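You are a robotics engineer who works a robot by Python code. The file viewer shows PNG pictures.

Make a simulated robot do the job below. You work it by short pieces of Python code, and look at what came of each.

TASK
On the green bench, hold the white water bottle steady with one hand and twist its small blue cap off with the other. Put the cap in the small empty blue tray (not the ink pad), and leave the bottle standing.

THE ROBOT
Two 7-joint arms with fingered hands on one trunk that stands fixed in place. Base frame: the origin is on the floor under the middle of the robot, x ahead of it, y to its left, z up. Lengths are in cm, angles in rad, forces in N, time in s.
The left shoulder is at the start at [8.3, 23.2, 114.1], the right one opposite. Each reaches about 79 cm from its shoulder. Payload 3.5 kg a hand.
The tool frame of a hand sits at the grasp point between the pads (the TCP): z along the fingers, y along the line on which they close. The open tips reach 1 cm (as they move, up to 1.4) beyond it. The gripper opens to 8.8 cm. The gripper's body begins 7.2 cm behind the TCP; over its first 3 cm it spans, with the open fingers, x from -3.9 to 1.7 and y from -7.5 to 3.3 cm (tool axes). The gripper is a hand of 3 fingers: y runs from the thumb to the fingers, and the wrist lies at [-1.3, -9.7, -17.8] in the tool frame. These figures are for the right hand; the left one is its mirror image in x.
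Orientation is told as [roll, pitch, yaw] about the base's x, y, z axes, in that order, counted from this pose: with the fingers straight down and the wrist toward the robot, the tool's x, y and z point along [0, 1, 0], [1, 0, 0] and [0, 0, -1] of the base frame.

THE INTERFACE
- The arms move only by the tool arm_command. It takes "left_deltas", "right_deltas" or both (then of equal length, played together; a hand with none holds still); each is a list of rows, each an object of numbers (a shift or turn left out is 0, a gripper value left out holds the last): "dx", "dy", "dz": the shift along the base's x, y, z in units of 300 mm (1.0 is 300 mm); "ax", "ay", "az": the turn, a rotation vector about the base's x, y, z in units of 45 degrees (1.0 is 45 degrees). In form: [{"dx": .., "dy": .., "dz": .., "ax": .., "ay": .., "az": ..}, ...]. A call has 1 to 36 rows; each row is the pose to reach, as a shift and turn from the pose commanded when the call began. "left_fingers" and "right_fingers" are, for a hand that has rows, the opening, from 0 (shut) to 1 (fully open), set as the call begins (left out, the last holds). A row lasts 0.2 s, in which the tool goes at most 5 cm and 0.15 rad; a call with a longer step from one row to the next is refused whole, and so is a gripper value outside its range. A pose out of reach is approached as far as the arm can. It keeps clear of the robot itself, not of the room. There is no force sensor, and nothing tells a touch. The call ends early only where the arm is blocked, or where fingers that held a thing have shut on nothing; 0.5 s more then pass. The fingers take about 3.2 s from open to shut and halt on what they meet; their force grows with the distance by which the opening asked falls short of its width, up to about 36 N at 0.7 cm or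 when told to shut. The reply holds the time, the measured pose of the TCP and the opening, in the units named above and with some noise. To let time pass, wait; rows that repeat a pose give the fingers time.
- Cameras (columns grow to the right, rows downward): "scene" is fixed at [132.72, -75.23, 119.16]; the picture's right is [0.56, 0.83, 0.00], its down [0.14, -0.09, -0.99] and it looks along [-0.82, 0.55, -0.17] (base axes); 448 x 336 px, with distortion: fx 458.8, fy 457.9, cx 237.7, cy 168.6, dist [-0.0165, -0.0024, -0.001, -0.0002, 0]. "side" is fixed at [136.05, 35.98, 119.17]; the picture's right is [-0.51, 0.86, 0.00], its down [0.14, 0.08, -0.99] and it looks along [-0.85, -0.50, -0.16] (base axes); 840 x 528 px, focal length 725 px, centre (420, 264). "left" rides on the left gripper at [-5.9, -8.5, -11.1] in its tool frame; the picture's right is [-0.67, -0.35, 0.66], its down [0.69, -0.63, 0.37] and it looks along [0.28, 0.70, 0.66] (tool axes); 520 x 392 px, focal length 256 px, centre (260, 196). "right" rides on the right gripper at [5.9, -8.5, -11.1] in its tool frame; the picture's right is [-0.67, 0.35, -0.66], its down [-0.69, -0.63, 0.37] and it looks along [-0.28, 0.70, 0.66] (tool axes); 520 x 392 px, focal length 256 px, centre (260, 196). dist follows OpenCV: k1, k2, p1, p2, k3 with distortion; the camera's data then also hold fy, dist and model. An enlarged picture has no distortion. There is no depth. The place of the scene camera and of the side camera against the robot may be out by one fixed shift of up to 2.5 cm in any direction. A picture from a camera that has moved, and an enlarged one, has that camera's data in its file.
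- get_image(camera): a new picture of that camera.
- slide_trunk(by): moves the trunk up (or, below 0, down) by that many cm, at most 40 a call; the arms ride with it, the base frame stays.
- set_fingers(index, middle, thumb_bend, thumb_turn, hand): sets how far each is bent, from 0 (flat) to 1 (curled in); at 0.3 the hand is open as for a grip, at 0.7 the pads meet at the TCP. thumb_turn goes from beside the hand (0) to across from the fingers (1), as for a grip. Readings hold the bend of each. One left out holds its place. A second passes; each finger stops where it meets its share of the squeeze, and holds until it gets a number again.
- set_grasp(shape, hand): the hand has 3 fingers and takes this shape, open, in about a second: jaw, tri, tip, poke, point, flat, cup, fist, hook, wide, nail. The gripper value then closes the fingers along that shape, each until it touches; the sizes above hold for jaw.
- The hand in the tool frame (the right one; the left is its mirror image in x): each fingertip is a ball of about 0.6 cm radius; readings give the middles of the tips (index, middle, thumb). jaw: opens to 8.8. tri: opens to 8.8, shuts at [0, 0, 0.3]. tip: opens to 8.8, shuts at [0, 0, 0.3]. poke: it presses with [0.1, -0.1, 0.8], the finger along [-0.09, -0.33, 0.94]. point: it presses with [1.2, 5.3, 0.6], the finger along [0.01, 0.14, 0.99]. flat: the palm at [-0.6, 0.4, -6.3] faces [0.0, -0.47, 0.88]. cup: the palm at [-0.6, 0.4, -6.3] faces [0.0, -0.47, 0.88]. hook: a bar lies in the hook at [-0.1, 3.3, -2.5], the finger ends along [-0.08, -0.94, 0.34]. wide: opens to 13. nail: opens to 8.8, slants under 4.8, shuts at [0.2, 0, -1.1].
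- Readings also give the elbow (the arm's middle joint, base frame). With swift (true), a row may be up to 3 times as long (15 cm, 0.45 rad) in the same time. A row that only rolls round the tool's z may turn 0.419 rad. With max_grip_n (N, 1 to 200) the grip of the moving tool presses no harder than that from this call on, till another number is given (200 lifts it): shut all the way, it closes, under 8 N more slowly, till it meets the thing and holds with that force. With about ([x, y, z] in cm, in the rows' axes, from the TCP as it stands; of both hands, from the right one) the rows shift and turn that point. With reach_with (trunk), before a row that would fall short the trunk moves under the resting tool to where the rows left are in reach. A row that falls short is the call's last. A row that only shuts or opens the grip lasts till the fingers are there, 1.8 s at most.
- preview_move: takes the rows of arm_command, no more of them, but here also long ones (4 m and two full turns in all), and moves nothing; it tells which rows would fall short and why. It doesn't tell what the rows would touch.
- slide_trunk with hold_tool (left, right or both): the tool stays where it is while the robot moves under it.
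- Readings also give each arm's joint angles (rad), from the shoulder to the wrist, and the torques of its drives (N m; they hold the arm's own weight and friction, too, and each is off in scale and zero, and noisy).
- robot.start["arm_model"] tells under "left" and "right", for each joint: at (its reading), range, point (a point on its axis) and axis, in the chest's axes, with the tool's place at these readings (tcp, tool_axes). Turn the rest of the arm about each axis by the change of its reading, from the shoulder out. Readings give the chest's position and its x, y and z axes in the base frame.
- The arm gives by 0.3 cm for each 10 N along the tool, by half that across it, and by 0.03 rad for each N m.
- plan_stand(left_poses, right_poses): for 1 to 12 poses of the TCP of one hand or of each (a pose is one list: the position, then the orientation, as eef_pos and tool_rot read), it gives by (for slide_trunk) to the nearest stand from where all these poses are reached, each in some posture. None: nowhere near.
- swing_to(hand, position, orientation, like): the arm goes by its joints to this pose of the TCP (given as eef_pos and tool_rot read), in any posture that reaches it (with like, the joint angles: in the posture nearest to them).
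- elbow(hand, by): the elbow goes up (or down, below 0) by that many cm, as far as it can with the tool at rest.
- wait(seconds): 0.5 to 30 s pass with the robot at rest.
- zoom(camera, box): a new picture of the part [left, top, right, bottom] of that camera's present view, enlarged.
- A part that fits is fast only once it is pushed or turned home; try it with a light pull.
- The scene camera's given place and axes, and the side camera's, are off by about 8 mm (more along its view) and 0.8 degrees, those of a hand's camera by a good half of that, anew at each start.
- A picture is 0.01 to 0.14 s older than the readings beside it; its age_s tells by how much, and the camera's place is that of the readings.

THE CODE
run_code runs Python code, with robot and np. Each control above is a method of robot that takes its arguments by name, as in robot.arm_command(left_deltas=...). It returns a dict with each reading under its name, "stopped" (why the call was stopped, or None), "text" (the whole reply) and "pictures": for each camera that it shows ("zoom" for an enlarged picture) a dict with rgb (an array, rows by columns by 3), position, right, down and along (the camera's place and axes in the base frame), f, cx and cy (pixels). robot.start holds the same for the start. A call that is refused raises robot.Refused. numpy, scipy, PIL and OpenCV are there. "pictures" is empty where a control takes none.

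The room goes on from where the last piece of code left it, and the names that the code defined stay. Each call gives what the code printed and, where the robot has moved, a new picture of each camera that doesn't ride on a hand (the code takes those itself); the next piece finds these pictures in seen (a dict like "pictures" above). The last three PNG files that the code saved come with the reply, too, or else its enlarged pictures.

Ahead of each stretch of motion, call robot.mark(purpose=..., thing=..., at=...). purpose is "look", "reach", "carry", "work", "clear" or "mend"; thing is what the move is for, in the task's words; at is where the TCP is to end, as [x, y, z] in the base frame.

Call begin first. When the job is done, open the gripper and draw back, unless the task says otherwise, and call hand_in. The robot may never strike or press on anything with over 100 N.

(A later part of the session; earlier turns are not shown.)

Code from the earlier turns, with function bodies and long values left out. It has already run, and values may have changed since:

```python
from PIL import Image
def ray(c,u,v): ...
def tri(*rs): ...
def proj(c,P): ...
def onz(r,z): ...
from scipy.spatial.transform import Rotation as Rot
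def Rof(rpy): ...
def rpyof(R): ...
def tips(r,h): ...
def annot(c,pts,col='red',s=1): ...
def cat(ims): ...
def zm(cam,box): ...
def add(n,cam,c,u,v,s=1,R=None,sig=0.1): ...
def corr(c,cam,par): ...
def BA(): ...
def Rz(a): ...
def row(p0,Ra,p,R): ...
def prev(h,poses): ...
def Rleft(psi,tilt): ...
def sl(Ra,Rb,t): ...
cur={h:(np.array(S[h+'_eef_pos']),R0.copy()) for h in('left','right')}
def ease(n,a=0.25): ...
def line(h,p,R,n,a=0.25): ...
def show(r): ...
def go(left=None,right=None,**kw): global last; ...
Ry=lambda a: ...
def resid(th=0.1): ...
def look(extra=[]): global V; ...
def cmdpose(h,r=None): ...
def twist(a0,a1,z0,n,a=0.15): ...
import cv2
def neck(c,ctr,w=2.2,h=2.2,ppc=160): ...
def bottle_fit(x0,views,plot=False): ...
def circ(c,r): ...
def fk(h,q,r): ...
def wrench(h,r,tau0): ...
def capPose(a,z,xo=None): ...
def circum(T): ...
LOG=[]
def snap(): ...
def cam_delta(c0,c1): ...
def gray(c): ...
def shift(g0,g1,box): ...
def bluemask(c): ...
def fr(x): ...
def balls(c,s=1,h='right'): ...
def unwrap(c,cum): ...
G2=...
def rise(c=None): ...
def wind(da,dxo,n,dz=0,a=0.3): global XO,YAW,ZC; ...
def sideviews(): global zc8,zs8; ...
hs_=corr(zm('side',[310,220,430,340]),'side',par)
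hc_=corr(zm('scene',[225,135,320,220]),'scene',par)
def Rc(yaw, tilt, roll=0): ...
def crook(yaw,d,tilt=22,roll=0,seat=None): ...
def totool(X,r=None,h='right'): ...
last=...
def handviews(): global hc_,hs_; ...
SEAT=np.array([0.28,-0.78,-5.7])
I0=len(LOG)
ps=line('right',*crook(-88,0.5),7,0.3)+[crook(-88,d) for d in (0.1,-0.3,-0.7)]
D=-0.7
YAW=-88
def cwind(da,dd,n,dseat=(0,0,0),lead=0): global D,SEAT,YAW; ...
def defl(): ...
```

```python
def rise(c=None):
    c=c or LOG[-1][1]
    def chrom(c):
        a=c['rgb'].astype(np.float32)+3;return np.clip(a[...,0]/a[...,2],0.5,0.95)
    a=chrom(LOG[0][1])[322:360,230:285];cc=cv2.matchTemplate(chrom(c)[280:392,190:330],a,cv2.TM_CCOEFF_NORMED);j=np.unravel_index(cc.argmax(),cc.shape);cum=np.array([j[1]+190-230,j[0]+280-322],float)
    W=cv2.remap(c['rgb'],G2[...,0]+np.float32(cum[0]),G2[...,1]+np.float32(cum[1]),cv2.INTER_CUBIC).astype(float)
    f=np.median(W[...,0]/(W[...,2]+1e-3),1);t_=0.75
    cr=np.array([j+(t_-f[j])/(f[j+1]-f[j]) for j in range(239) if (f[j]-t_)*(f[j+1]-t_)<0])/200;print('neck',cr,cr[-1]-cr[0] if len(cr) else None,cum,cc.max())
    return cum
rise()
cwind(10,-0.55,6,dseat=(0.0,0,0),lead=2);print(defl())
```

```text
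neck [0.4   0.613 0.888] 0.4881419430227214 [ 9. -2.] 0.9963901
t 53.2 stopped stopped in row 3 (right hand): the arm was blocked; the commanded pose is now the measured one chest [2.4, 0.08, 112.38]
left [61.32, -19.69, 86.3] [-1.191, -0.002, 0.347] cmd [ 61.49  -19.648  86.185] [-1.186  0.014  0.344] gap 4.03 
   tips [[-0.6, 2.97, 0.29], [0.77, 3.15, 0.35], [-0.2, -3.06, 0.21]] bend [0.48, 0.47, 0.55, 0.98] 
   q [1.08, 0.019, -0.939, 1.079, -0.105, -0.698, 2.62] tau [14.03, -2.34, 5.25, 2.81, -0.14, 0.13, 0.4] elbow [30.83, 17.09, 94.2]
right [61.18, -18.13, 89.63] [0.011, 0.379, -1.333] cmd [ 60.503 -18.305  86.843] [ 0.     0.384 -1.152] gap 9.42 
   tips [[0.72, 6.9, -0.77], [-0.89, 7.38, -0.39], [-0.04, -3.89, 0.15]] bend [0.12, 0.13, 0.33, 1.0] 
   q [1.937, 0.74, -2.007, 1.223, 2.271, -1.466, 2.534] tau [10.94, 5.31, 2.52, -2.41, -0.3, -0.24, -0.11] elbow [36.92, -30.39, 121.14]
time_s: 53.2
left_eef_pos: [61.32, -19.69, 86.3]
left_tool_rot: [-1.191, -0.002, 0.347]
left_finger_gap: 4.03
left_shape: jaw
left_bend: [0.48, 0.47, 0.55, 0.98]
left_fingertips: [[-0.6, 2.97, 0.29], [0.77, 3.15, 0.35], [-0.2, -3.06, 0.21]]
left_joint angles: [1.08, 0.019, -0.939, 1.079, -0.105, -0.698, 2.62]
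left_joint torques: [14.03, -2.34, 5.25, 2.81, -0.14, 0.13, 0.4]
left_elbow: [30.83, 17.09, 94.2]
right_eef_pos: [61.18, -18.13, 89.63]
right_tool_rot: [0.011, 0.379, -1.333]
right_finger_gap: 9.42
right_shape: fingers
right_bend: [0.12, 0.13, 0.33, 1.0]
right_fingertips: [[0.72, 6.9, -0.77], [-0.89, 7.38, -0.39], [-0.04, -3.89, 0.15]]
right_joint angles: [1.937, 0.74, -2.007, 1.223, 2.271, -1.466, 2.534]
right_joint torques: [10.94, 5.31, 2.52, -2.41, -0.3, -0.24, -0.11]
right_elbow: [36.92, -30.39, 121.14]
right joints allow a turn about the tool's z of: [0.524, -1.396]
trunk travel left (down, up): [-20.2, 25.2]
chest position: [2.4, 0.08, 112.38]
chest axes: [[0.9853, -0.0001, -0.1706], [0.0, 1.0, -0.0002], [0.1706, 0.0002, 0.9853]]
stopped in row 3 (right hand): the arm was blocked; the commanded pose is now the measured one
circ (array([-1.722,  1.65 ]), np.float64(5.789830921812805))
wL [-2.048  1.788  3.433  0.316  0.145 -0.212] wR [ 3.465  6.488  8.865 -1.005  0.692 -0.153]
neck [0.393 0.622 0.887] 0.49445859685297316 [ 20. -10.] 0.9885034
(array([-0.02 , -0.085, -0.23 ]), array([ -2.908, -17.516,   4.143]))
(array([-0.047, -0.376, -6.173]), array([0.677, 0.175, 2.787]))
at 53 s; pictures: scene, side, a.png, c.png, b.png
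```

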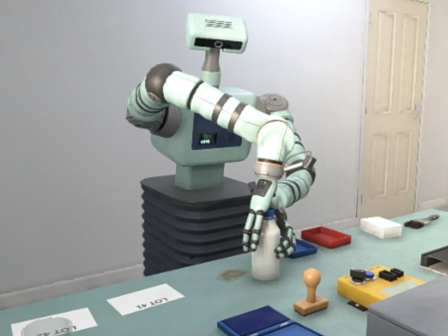

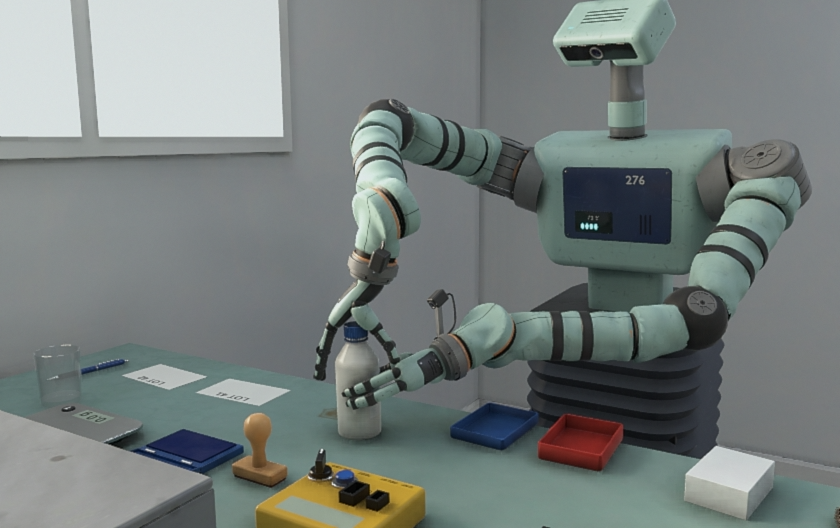

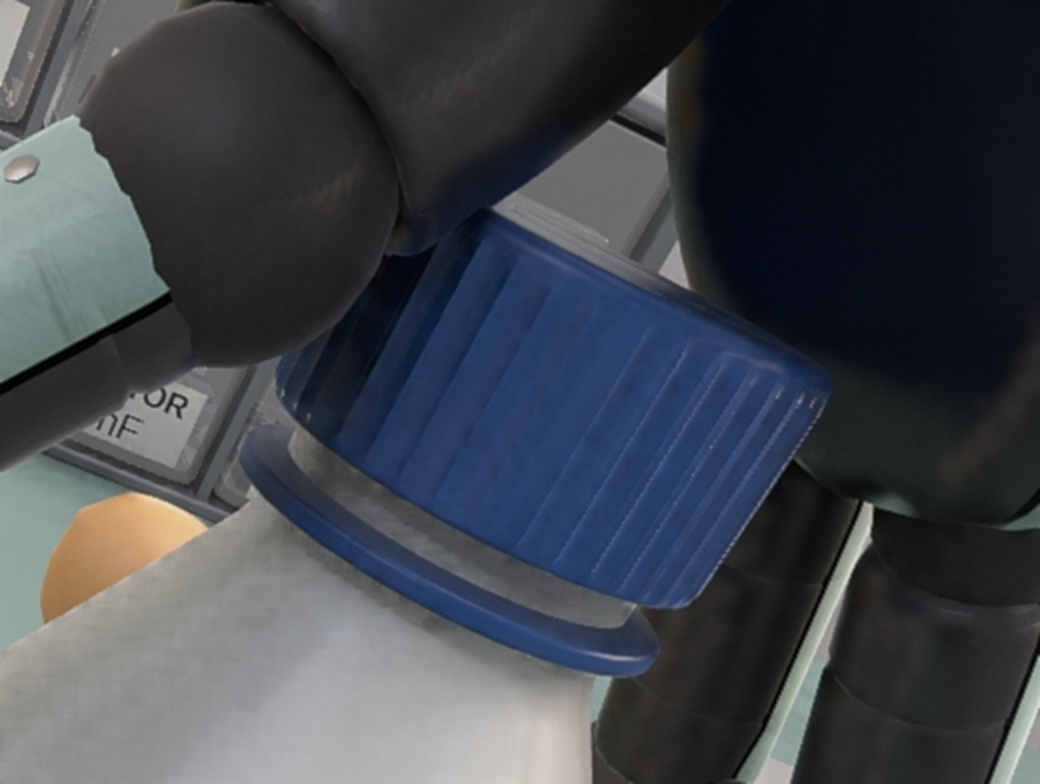

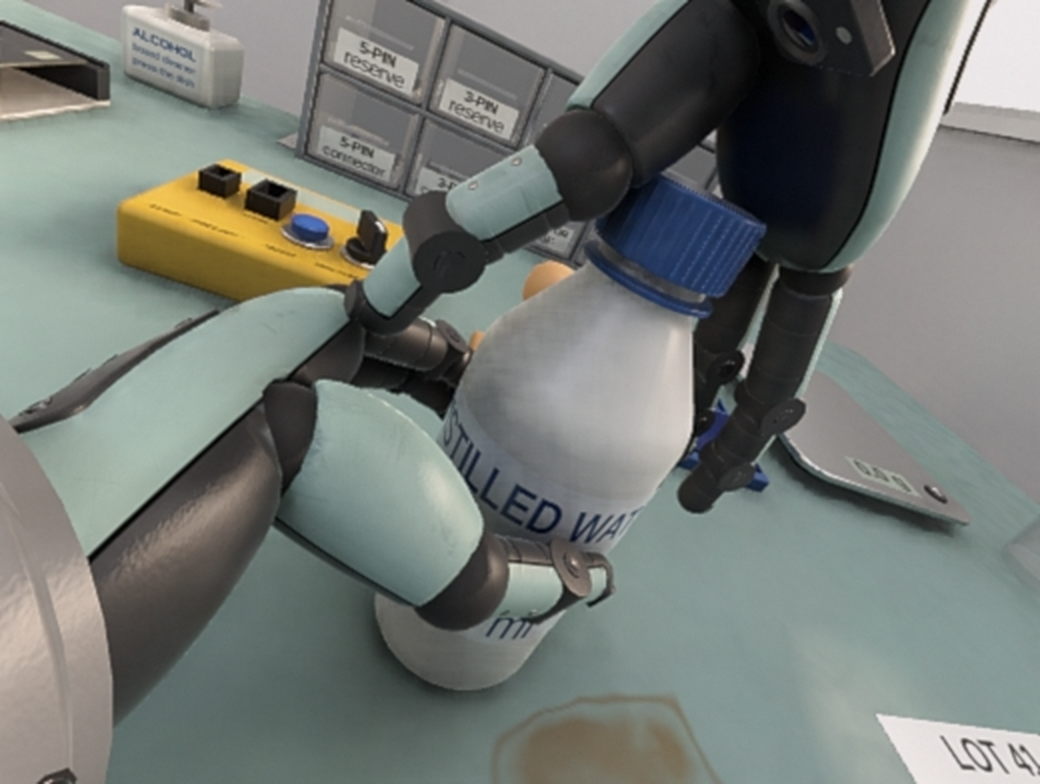

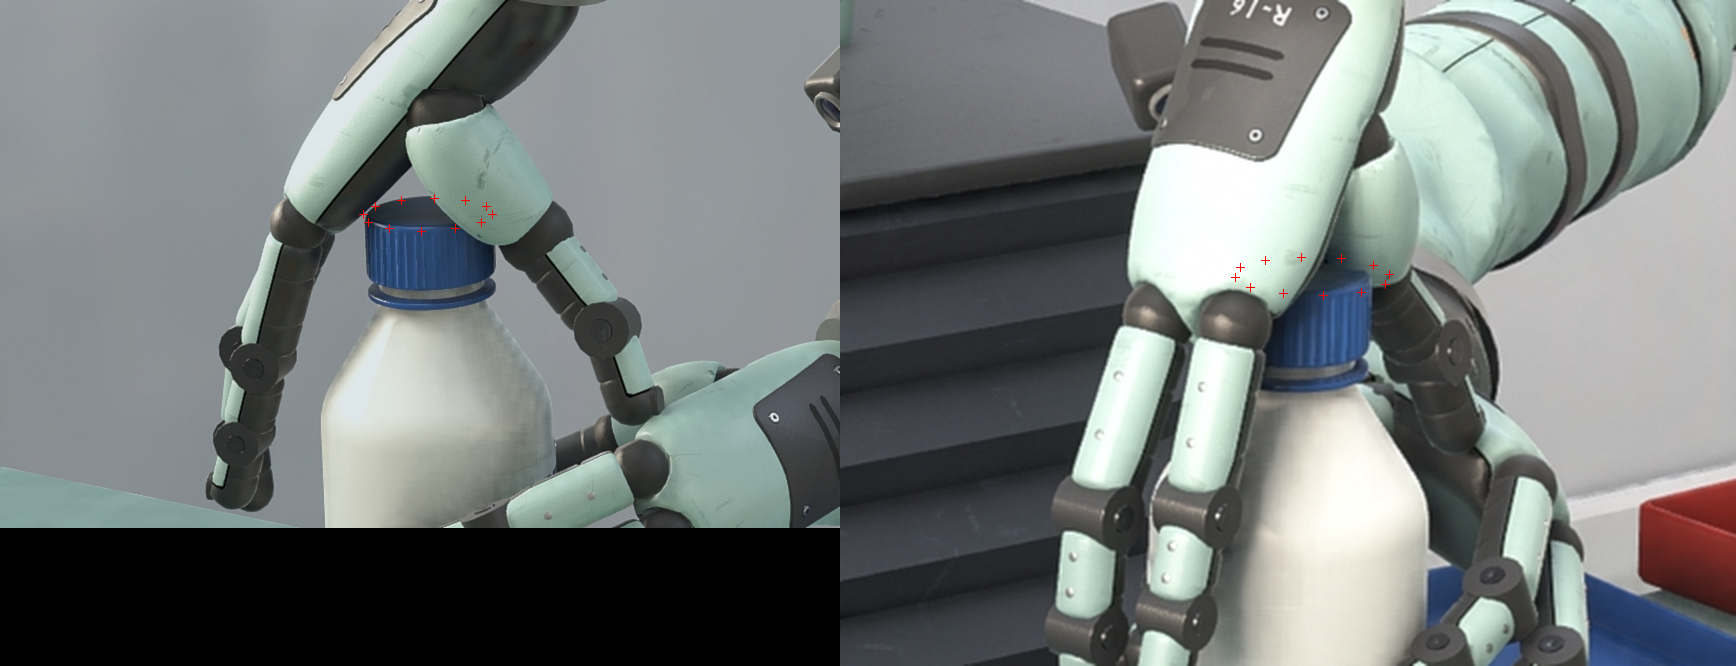

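```python
def cmdfull(h):
    out=[]
    for e in np.linspace(-.045,.045,10):
        t=robot.preview_move(**{h+'_deltas':[dict(dx=e/30,dy=e/30,dz=e/30)]})
        k=[k for k in t if 'fingertips at' in k][0];out.append(np.array(t[k])-e)
    W=np.mean(out,0);T=np.array(last[h+'_fingertips'])
    Rr,rs=Rot.align_vectors(W-W.mean(0),T-T.mean(0));R=Rr.as_matrix()
    return W.mean(0)-R@T.mean(0),R,rs
for h in('left','right'):
    p,R,rs=cmdfull(h);print(h,p,rpyof(R),rs)
look()
zq=zm('left',[300,20,480,160]);a=np.clip((zq['rgb']/255.)**0.45*255,0,255).astype(np.uint8);Image.fromarray(a).resize((1040,784),Image.LANCZOS).save('c.png')
```

```text
left [ 61.492 -19.727  86.132] [-1.154  0.009  0.348] 0.06397583997541624
right [ 61.264 -18.168  89.199] [ 0.07   0.372 -1.329] 0.10106790614392805
at 53 s; pictures: scene, side, a.png, b.png, c.png
```

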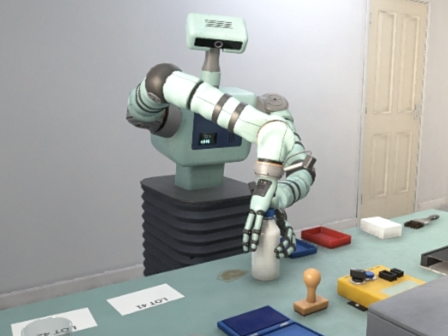

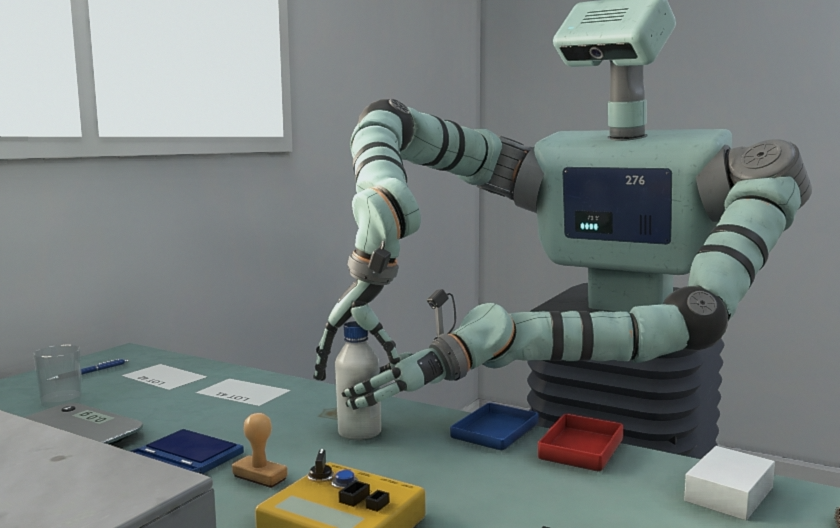

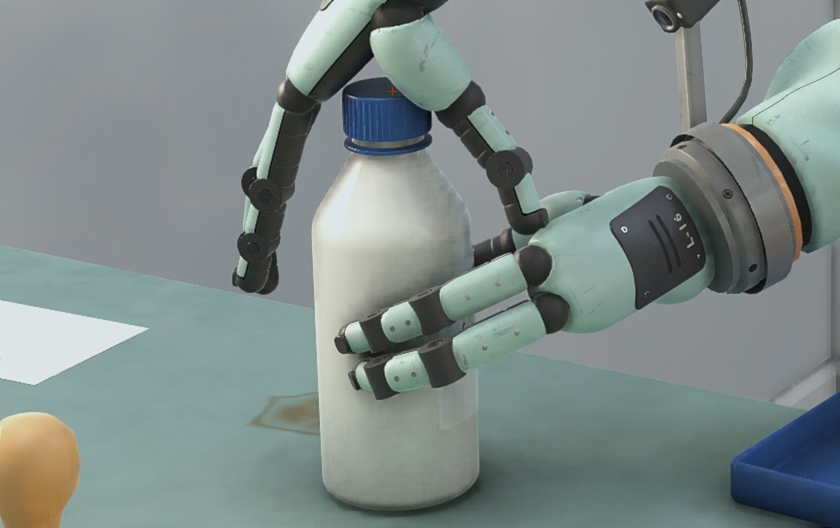

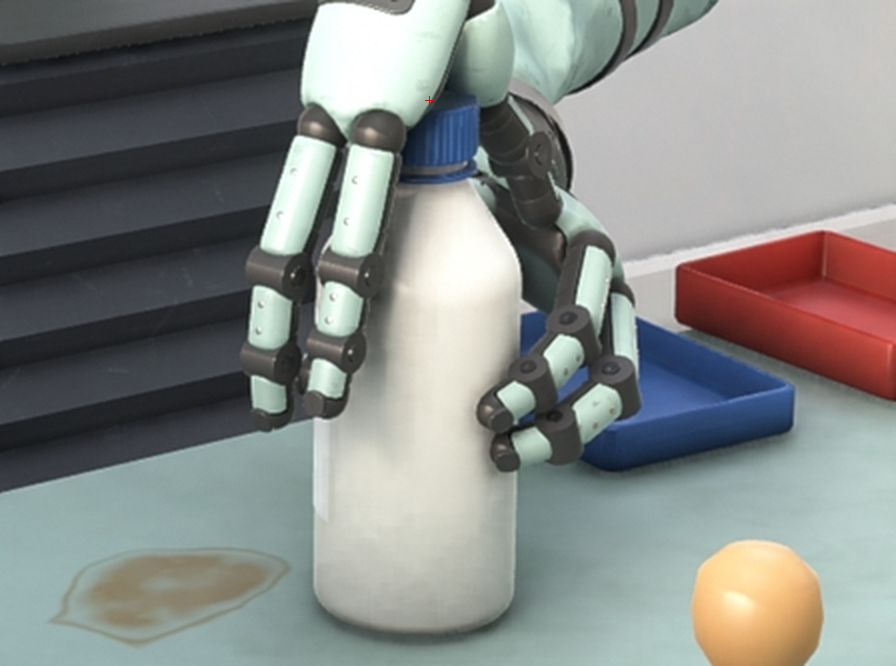

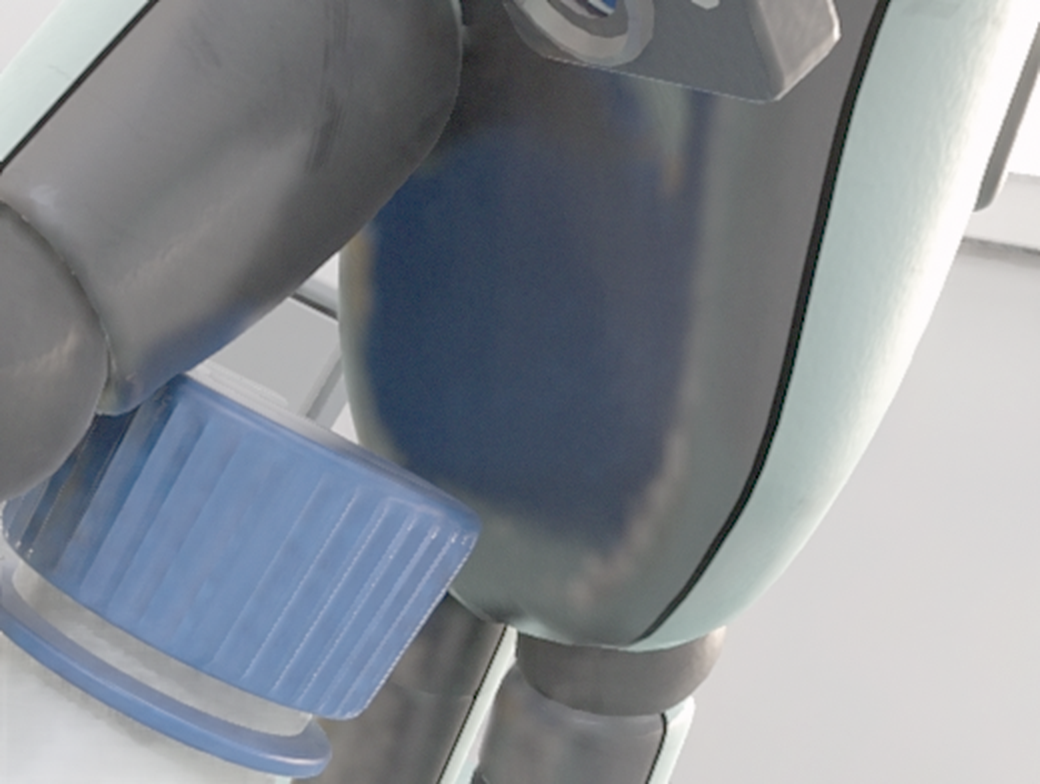

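```python
cur['right']=(cur['right'][0],Rof([0.010,0.381,-1.332]));cur['right']=(cmdpose('right'),cur['right'][1])
cur['left']=(cur['left'][0],Rof([-1.193,0.003,0.345]));cur['left']=(cmdpose('left'),cur['left'][1])
print(cur['right'][0],cur['left'][0])
YAW=-76;TILT=32;SEAT=np.array([0.1,-0.6,-5.3])
pe,Re=crook(YAW,4.0,TILT)
p0,Ra=cur['right']
ps=[(p0+[0,0.15,0.8],Ra)]+[(p0+[0,0.15,0.8]+(pe-p0-[0,0.15,0.8])*t,sl(Ra,Re,t)) for t in (.3,.65,.9,1)]
pl=line('left',np.array([61.49,-19.65,86.2]),Rof([-1.186,0.012,0.344]),5)
print(prev('right',ps+[crook(YAW,-1.5,TILT),crook(-50,-1.5,TILT-6),crook(-30,-1.5,TILT-6)])['text'])
robot.mark(purpose='mend',thing='small blue cap',at=[float(x) for x in crook(YAW,0,TILT)[0]])
r=go(left=pl,right=ps)
if not r['stopped']:
    last=robot.set_fingers(thumb_bend=0.72,thumb_turn=1.0,hand='right');show(last)
handviews()
```

```text
[ 61.248 -18.178  89.223] [ 61.483 -19.72   86.105]
every row is in reach
right fingertips at the last pose, as now bent (base frame): [[65.9, -21.2, 86.4], [65.3, -22.8, 85.7], [56.7, -16.8, 90.2]]
t 54.6 stopped None chest [2.55, -0.01, 112.35]
left [61.54, -19.71, 86.36] [-1.188, 0.005, 0.348] cmd [ 61.49 -19.65  86.2 ] [-1.186  0.012  0.344] gap 4.03 
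   tips [[-0.6, 2.97, 0.29], [0.77, 3.15, 0.35], [-0.2, -3.06, 0.21]] bend [0.48, 0.47, 0.55, 0.99] 
   q [1.082, 0.023, -0.939, 1.086, -0.08, -0.709, 2.611] tau [15.02, -3.15, 4.83, 3.85, -0.04, 0.36, 0.27] elbow [31.12, 17.33, 94.23]
right [60.85, -17.39, 94.51] [0.0, 0.56, -1.332] cmd [ 60.817 -17.213  94.357] [-0.     0.559 -1.326] gap 9.22 
   tips [[0.72, 6.9, -0.77], [-0.89, 7.38, -0.39], [-0.01, -3.74, 0.33]] bend [0.12, 0.13, 0.33, 1.0] 
   q [1.96, 0.838, -1.908, 1.222, 2.435, -1.529, 2.433] tau [16.18, 3.57, 7.11, -3.24, -0.19, -0.06, -0.15] elbow [35.62, -32.67, 122.65]
t 55.8 stopped None chest [2.44, -0.05, 112.45]
left [61.5, -19.68, 86.37] [-1.179, 0.011, 0.348] cmd [ 61.49 -19.65  86.2 ] [-1.186  0.012  0.344] gap 3.99 
   tips [[-0.6, 2.97, 0.29], [0.77, 3.15, 0.35], [-0.09, -3.16, 0.25]] bend [0.48, 0.47, 0.55, 0.99] 
   q [1.087, 0.024, -0.941, 1.087, -0.061, -0.716, 2.601] tau [13.22, -2.17, 4.2, 2.33, -0.01, 0.07, 0.14] elbow [31.13, 16.97, 94.26]
right [60.81, -17.39, 94.49] [0.0, 0.56, -1.332] cmd [ 60.817 -17.213  94.357] [-0.     0.559 -1.326] gap 6.26 
   tips [[0.72, 6.9, -0.77], [-0.89, 7.38, -0.39], [0.0, -0.69, 0.39]] bend [0.12, 0.13, 0.76, 1.0] 
   q [1.958, 0.836, -1.908, 1.218, 2.433, -1.529, 2.431] tau [15.63, 3.74, 7.08, -3.03, -0.25, 0.03, -0.16] elbow [35.74, -32.97, 122.51]
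at 56 s; pictures: scene, side, a.png, b.png, c.png
```

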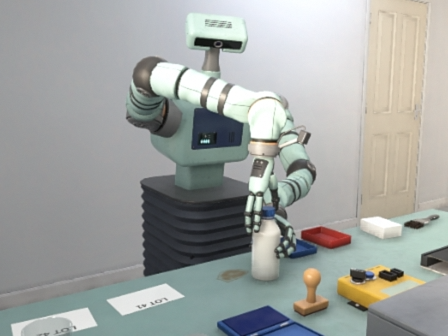

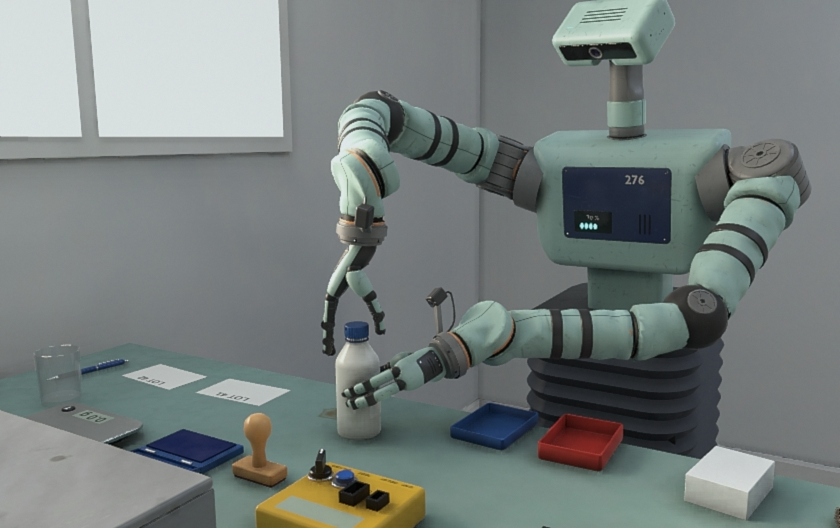

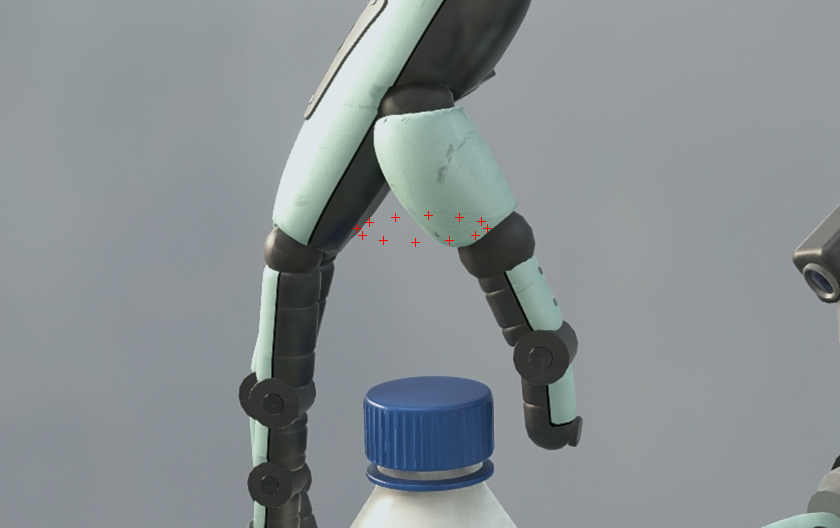

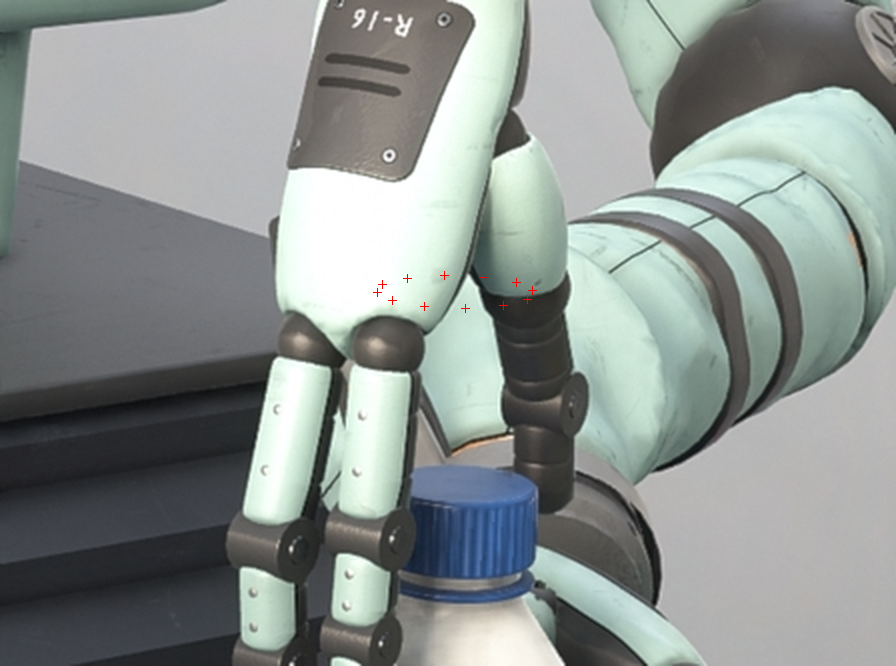

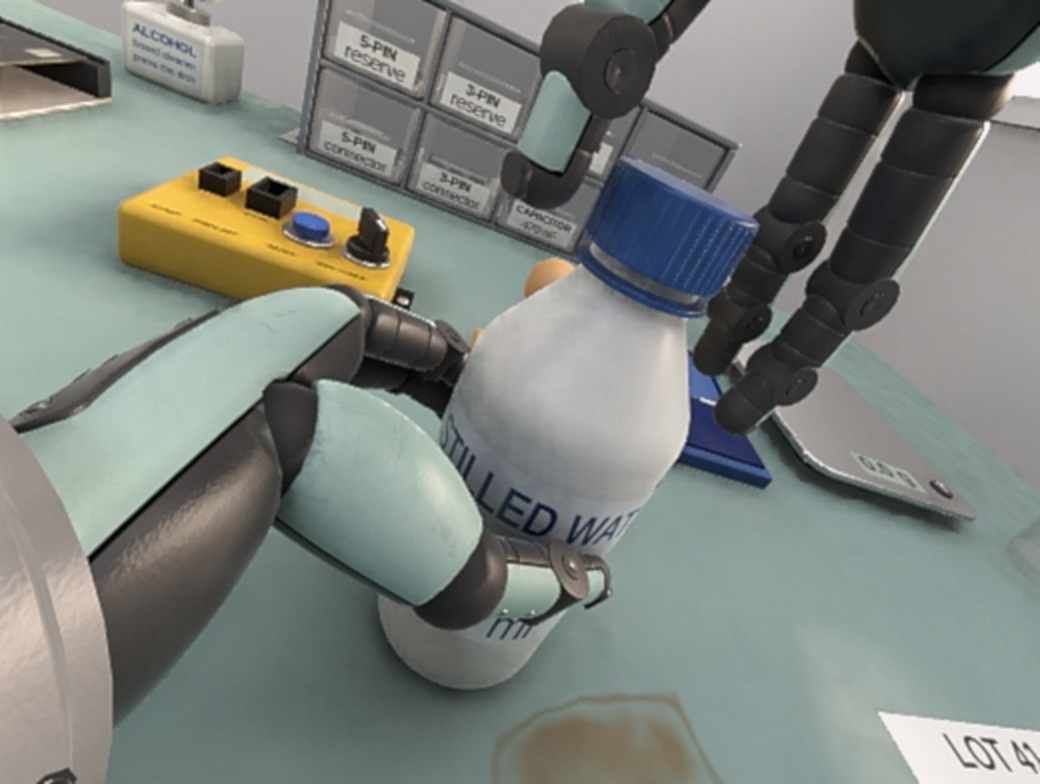

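```python
J={}
for n,a,b in (('CMC',(418,120),(484,146)),('tMCP',(497,243),(526,290)),('tIP',(545,352),(544,404)),('ttip',(549,426),(543,488)),('iMCP',(293,249),(388,347)),('iPIP',(278,398),(371,538)),('cap',(429,394),(461,486)),('ring',(430,474),(457,580))):
    t=tri(ray(hs_,*a),ray(hc_,b[0]/2,b[1]/2));J[n]=t[0];print(n,t[0],totool(t[0]),round(t[1][0],2))
for n in J: print(n,Ry(YAW).T@(J[n]-J['cap']))
for T in tips(last,'right'): print(Ry(YAW).T@(T-J['cap']))
print(cmdpose('right'),cmdpose('left'))
look()
```

```text
CMC [ 61.974 -19.292 102.261] [ 0.681 -2.329 -7.712] 0.12
tMCP [ 61.217 -17.556  99.087] [ 0.356 -2.223 -4.032] 0.03
tIP [ 60.651 -16.558  96.381] [ 0.042 -1.721 -1.153] 0.0
ttip [ 60.598 -16.499  94.519] [ 0.005 -0.792  0.462] 0.02
iMCP [ 62.975 -22.454  98.778] [ 0.906  2.325 -6.518] 0.01
iPIP [ 63.112 -22.927  94.958] [ 0.927  4.77  -3.544] 0.01
cap [ 61.538 -19.434  95.174] [ 0.224  1.466 -1.726] 0.03
ring [ 61.5   -19.467  93.139] [ 0.179  2.566 -0.014] 0.05
CMC [ 0.457 -0.033 -7.087]
tMCP [ 0.143 -1.9   -3.913]
tIP [-0.165 -3.005 -1.207]
ttip [-0.202 -3.076  0.654]
iMCP [ 0.664  3.278 -3.604]
iPIP [0.682 3.769 0.216]
cap [0. 0. 0.]
ring [-0.045  0.023  2.035]
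[0.473 4.099 3.697]
[-1.138  4.295  4.274]
[-0.207 -2.952  0.648]
[ 60.813 -17.247  94.39 ] [ 61.523 -19.629  86.221]
at 56 s; pictures: scene, side, a.png, b.png, c.png
```

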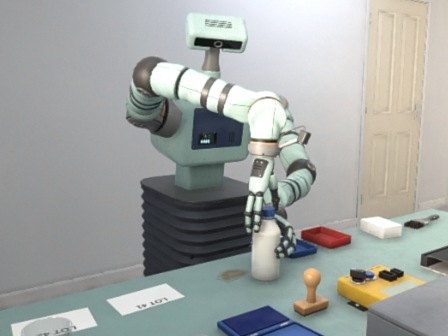

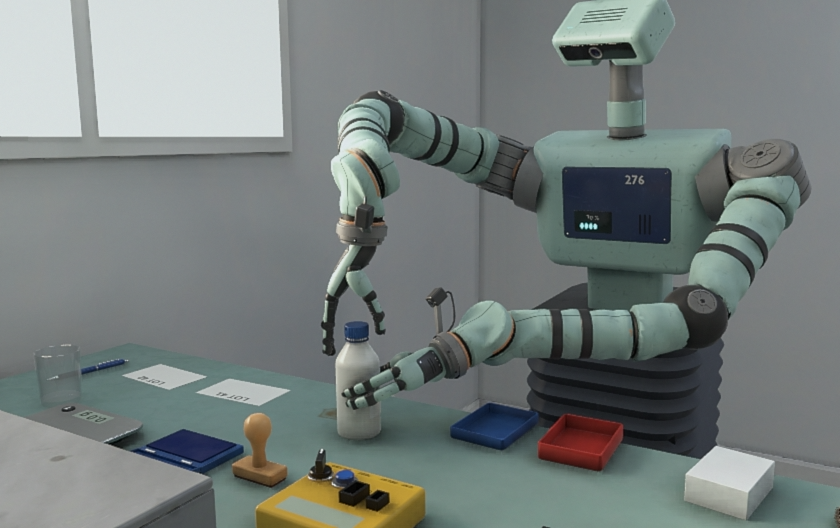

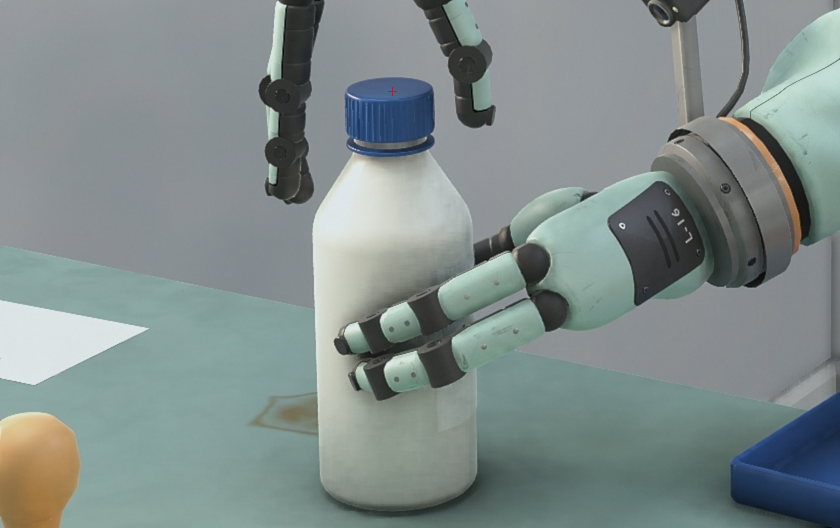

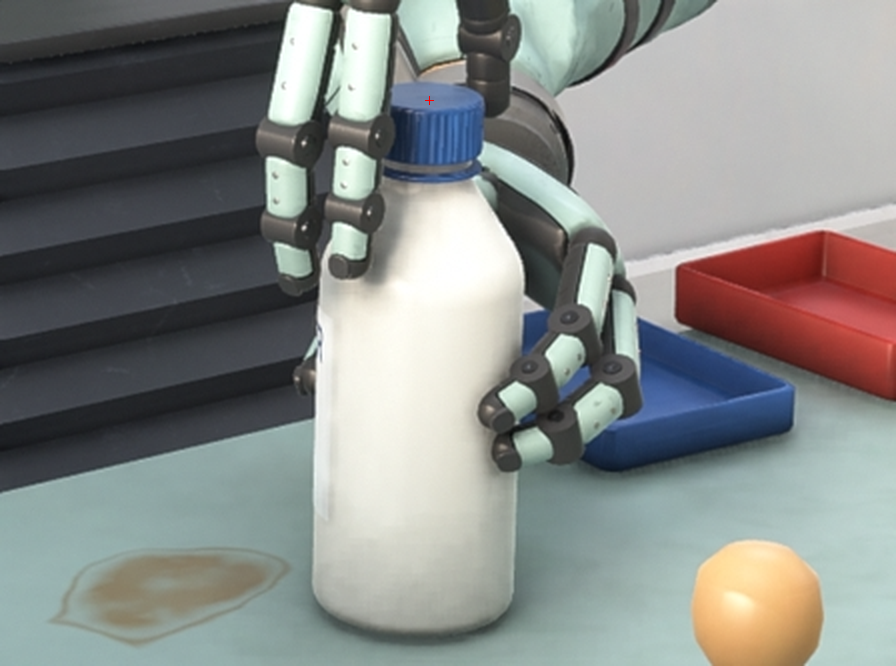

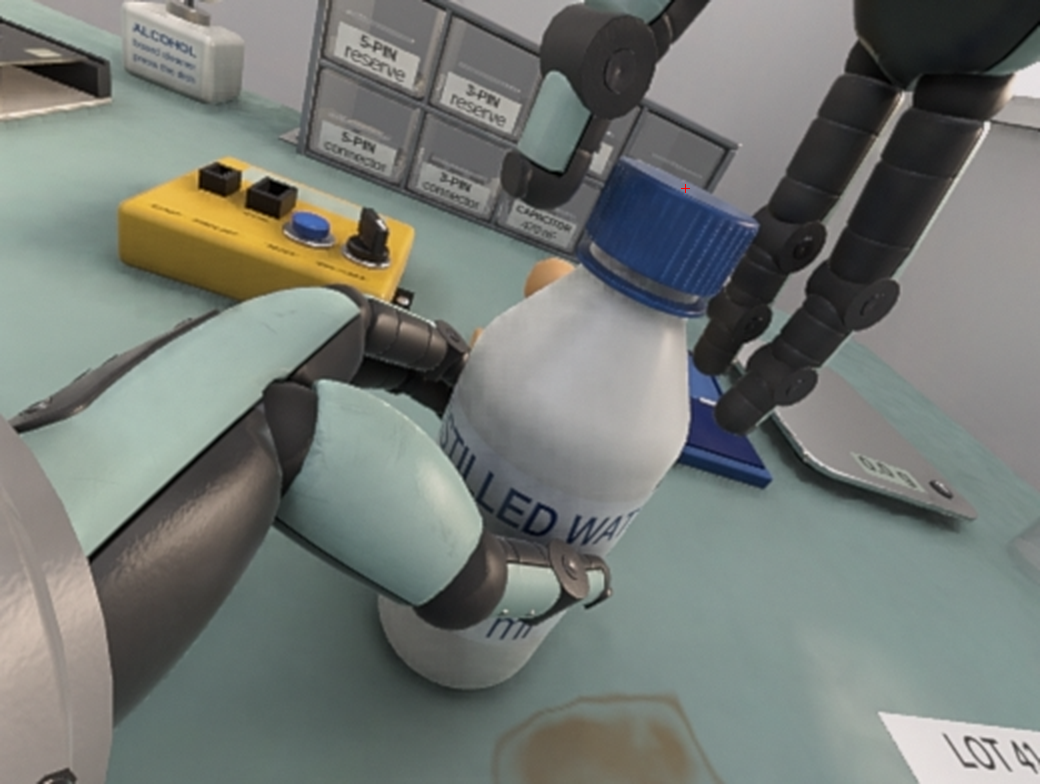

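```python
cur['right']=(cmdpose('right'),cur['right'][1])
CAP=J['cap'][:2].copy();TOP=J['cap'][2]
seatW=J['cap']+Ry(YAW)@np.array([0.17,0.52,-3.5])
SEAT=cur['right'][1].T@(seatW-cur['right'][0]);print(SEAT)
robot.mark(purpose='mend',thing='small blue cap',at=[float(x) for x in crook(YAW,0,TILT)[0]])
last=robot.set_fingers(index=0.03,middle=0.03,hand='right');print(last['right_fingertips'])
tr0=np.array(last['right_joint torques']);snap();I0=len(LOG)
if abs(last['right_fingertips'][2][1]+0.69)<0.25:
    ps=line('right',*crook(YAW,0.5,TILT),4,0.3)+[crook(YAW,d,TILT) for d in (0.1,-0.3,-0.6)];D=-0.6
    r=go(right=ps)
def after():
    handviews();cat([Image.open('a.png'),Image.open('b.png')]).save('d.png')
    snap();rise();print(cam_delta(LOG[I0-1][3],LOG[-1][3]));Image.open('d.png').save('b.png');print(defl())
after()
```

```text
[ 0.345  0.12  -5.127]
[[0.93, 7.56, -1.55], [-0.88, 8.5, -1.31], [0.09, -0.44, 0.12]]
circ (array([-2.151,  3.839]), np.float64(4.83084647820836))
wL [-0.02  -0.419  5.645  0.292  0.305  0.028] wR [0. 0. 0. 0. 0. 0.]
t 58.9 stopped None chest [2.4, -0.12, 112.48]
left [61.46, -19.74, 86.29] [-1.179, 0.01, 0.348] cmd [ 61.49 -19.65  86.2 ] [-1.186  0.012  0.344] gap 3.99 
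   tips [[-0.6, 2.97, 0.29], [0.77, 3.15, 0.35], [-0.09, -3.16, 0.25]] bend [0.48, 0.47, 0.55, 0.99] 
   q [1.087, 0.024, -0.942, 1.082, -0.065, -0.71, 2.602] tau [12.94, -2.05, 4.28, 2.13, -0.01, 0.04, 0.18] elbow [30.97, 17.18, 94.21]
right [60.5, -16.9, 90.49] [0.003, 0.553, -1.33] cmd [ 60.522 -16.783  90.29 ] [ 0.     0.559 -1.326] gap 8.45 
   tips [[0.93, 7.56, -1.55], [-0.88, 8.5, -1.31], [-0.23, -2.16, 0.36]] bend [0.04, 0.03, 0.34, 0.93] 
   q [1.895, 0.805, -1.913, 1.23, 2.356, -1.445, 2.438] tau [13.83, 2.74, 4.84, -2.09, -0.09, 0.14, -0.05] elbow [36.16, -32.73, 120.56]
circ (array([-2.563,  3.048]), np.float64(5.706116875370426))
wL [-1.896  1.652  5.716  0.207  0.123  0.035] wR [-1.338 -0.192  6.385 -0.198 -0.177  0.043]
neck [0.389 0.61  0.888] 0.49917532219175614 [ 0. -8.] 0.997015
(array([-0.056,  0.008, -0.027]), array([-0.334, -2.318, -0.438]))
(array([-0.158, -0.127, -0.171]), array([-0.022, -0.117,  0.2  ]))
at 59 s; pictures: scene, side, a.png, c.png, b.png
```

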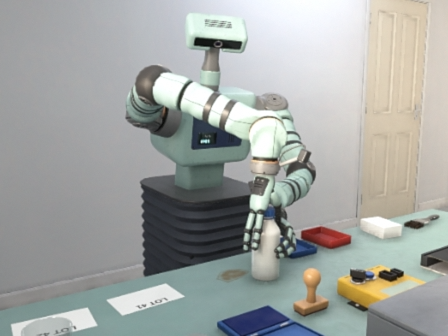

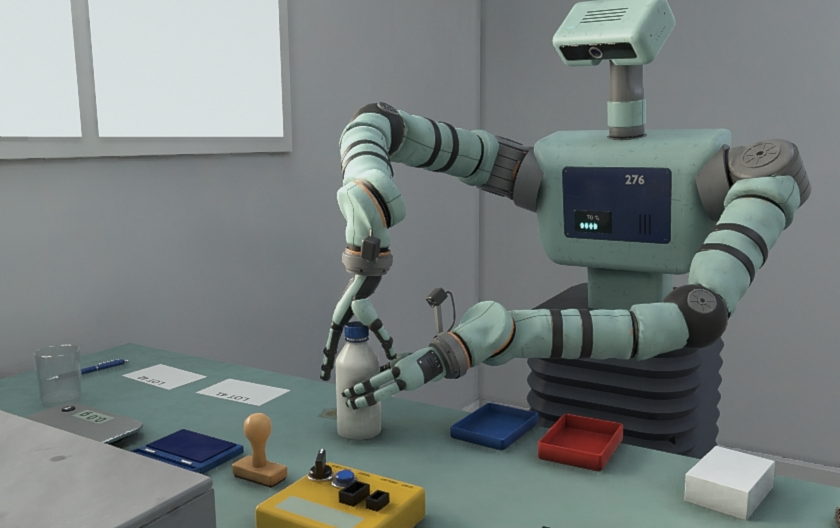

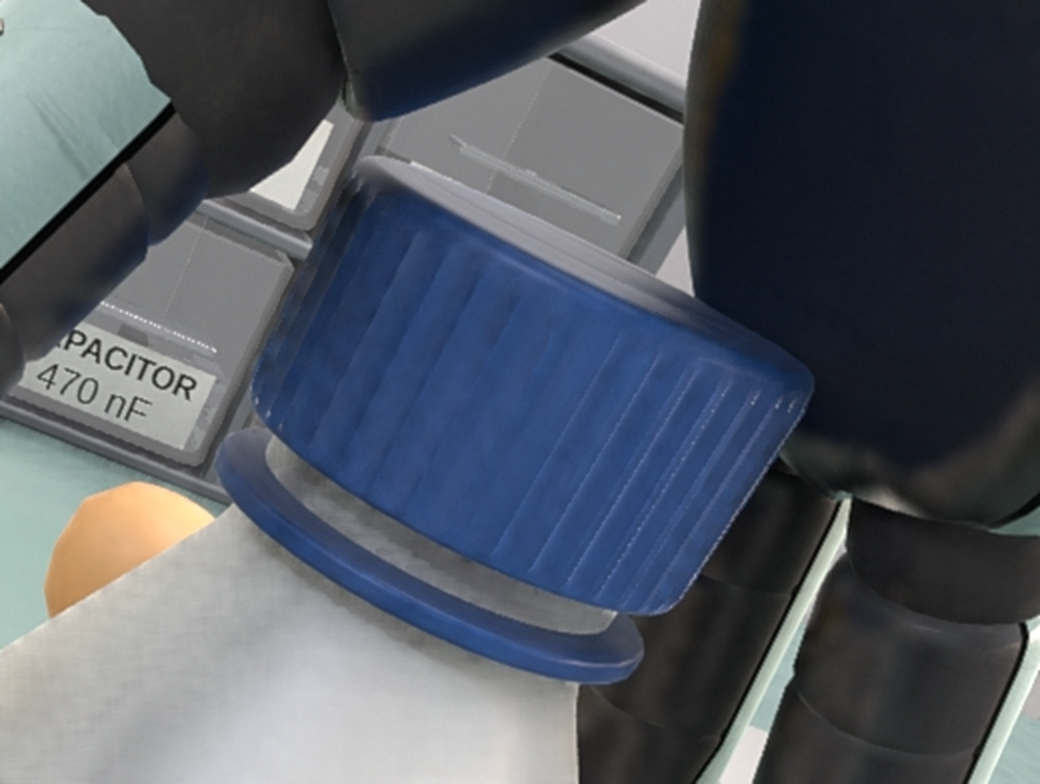

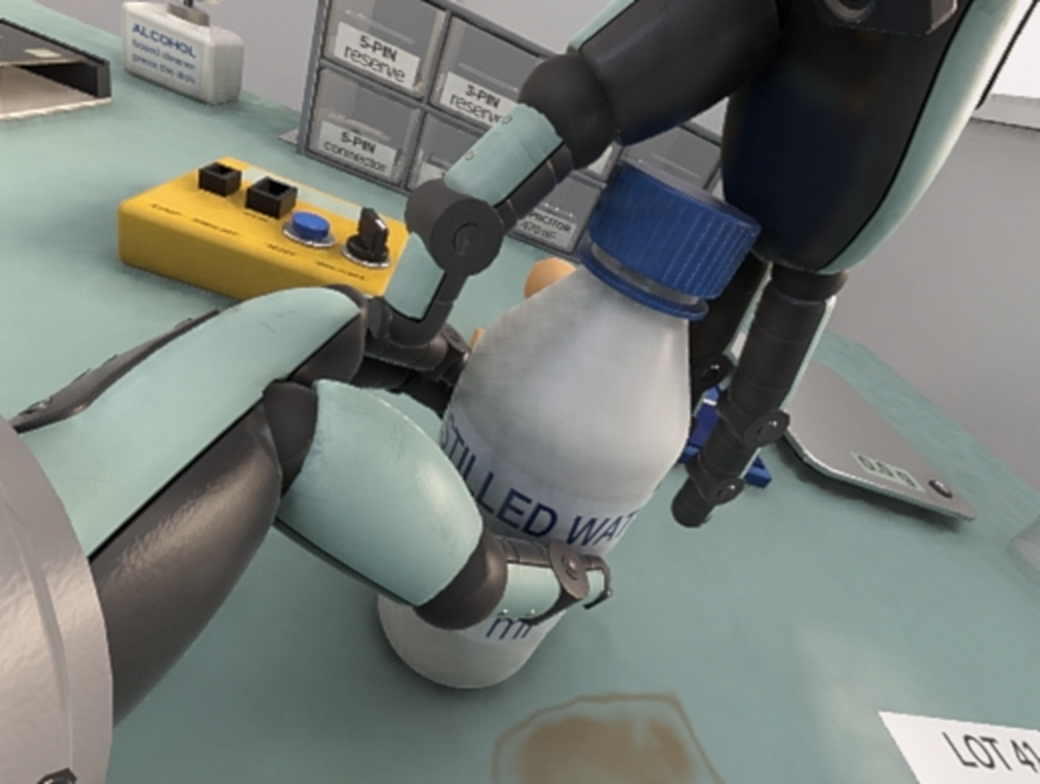

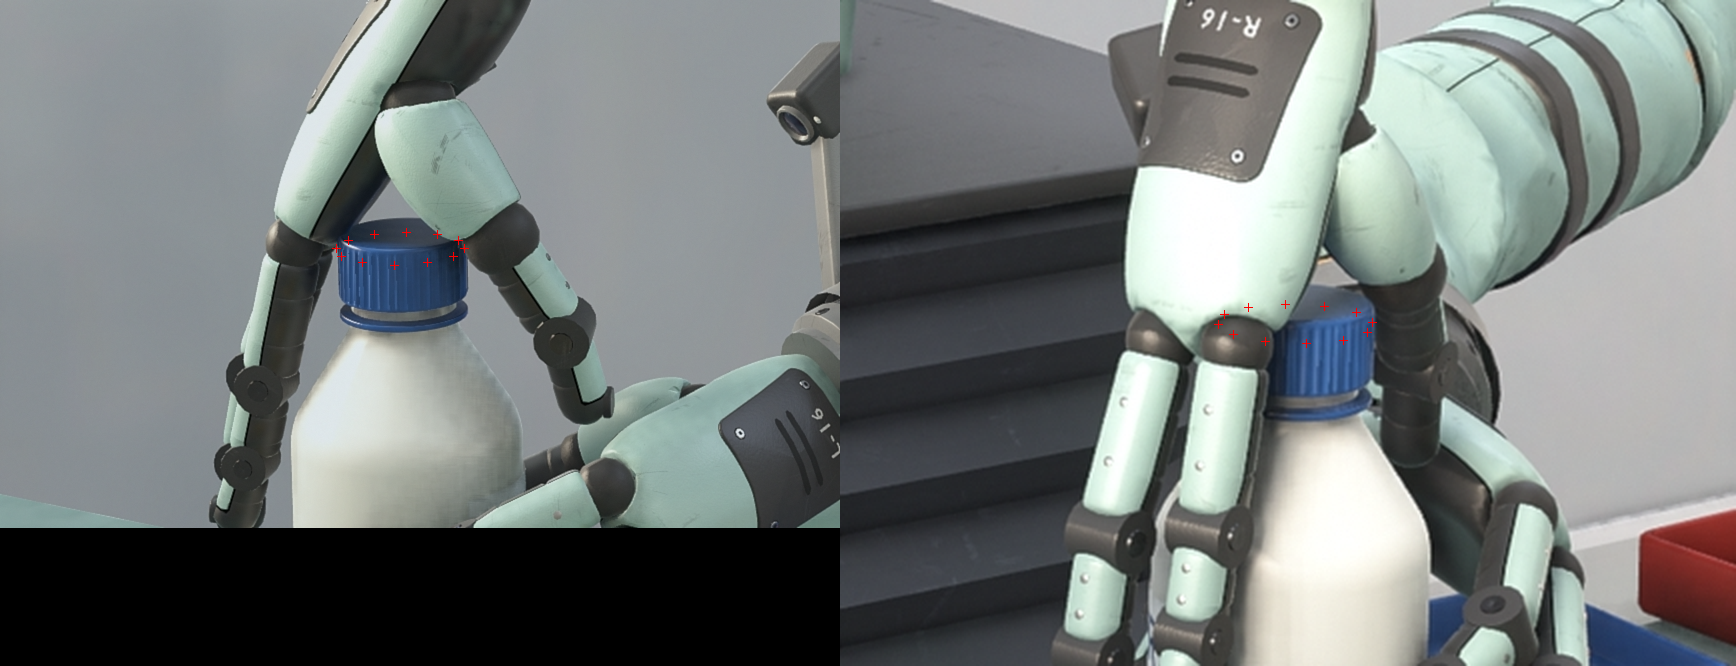

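```python
J2={}
for n,a,b in (('CMC',(418,114),(1333,150)),('tMCP',(502,238),(1404,283)),('tIP',(566,337),(1414,380)),('ttip',(583,398),(1410,444)),('iMCP',(293,243),(1238,346)),('cap',(402,234),(1300,306))):
    t=tri(ray(hs_,*a),ray(hc_,(b[0]-840)/2,b[1]/2));J2[n]=t[0];print(n,t[0],totool(t[0]),round(t[1][0],2))
for n in J2: print(n,Ry(YAW).T@(J2[n]-J2['cap']))
def bright(c,s=2): 
    im=Image.fromarray(np.clip((c['rgb']/255.)**0.55*255,0,255).astype(np.uint8));return im.resize((im.width*s,im.height*s),Image.LANCZOS)
bright(zm('right',[220,130,480,340])).save('a.png');bright(zm('left',[170,0,420,190])).save('b.png');bright(zm('side',[335,295,410,345]),1).save('c.png')
print(last['text'])
```

```text
CMC [ 61.708 -18.783  98.375] [ 0.748 -2.34  -7.82 ] 0.03
tMCP [ 61.377 -16.596  95.317] [ 0.937 -2.609 -4.059] 0.1
tIP [ 60.35  -15.421  92.761] [ 0.211 -2.446 -1.159] 0.06
ttip [ 59.97  -15.178  91.175] [-0.105 -1.891  0.361] 0.03
iMCP [ 62.71  -21.944  94.919] [ 0.964  2.29  -6.615] 0.02
cap [ 61.536 -19.462  95.174] [ 0.411 -0.133 -5.421] 0.01
CMC [ 0.331 -0.617 -3.202]
tMCP [ 0.54  -2.819 -0.143]
tIP [-0.173 -4.207  2.412]
ttip [-0.483 -4.535  3.998]
iMCP [0.539 2.692 0.255]
cap [0. 0. 0.]
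time_s: 58.9
left_eef_pos: [61.46, -19.74, 86.29]
left_tool_rot: [-1.179, 0.01, 0.348]
left_finger_gap: 3.99
left_shape: jaw
left_bend: [0.48, 0.47, 0.55, 0.99]
left_fingertips: [[-0.6, 2.97, 0.29], [0.77, 3.15, 0.35], [-0.09, -3.16, 0.25]]
left_joint angles: [1.087, 0.024, -0.942, 1.082, -0.065, -0.71, 2.602]
left_joint torques: [12.94, -2.05, 4.28, 2.13, -0.01, 0.04, 0.18]
left_elbow: [30.97, 17.18, 94.21]
right_eef_pos: [60.5, -16.9, 90.49]
right_tool_rot: [0.003, 0.553, -1.33]
right_finger_gap: 8.45
right_shape: fingers
right_bend: [0.04, 0.03, 0.34, 0.93]
right_fingertips: [[0.93, 7.56, -1.55], [-0.88, 8.5, -1.31], [-0.23, -2.16, 0.36]]
right_joint angles: [1.895, 0.805, -1.913, 1.23, 2.356, -1.445, 2.438]
right_joint torques: [13.83, 2.74, 4.84, -2.09, -0.09, 0.14, -0.05]
right_elbow: [36.16, -32.73, 120.56]
right joints allow a turn about the tool's z of: [0.524, -2.967]
trunk travel left (down, up): [-20.2, 25.2]
chest position: [2.4, -0.12, 112.48]
chest axes: [[0.9854, 0.0001, -0.17], [0.0001, 1.0, 0.0007], [0.17, -0.0007, 0.9854]]
at 59 s; pictures: a.png, b.png, c.png
```

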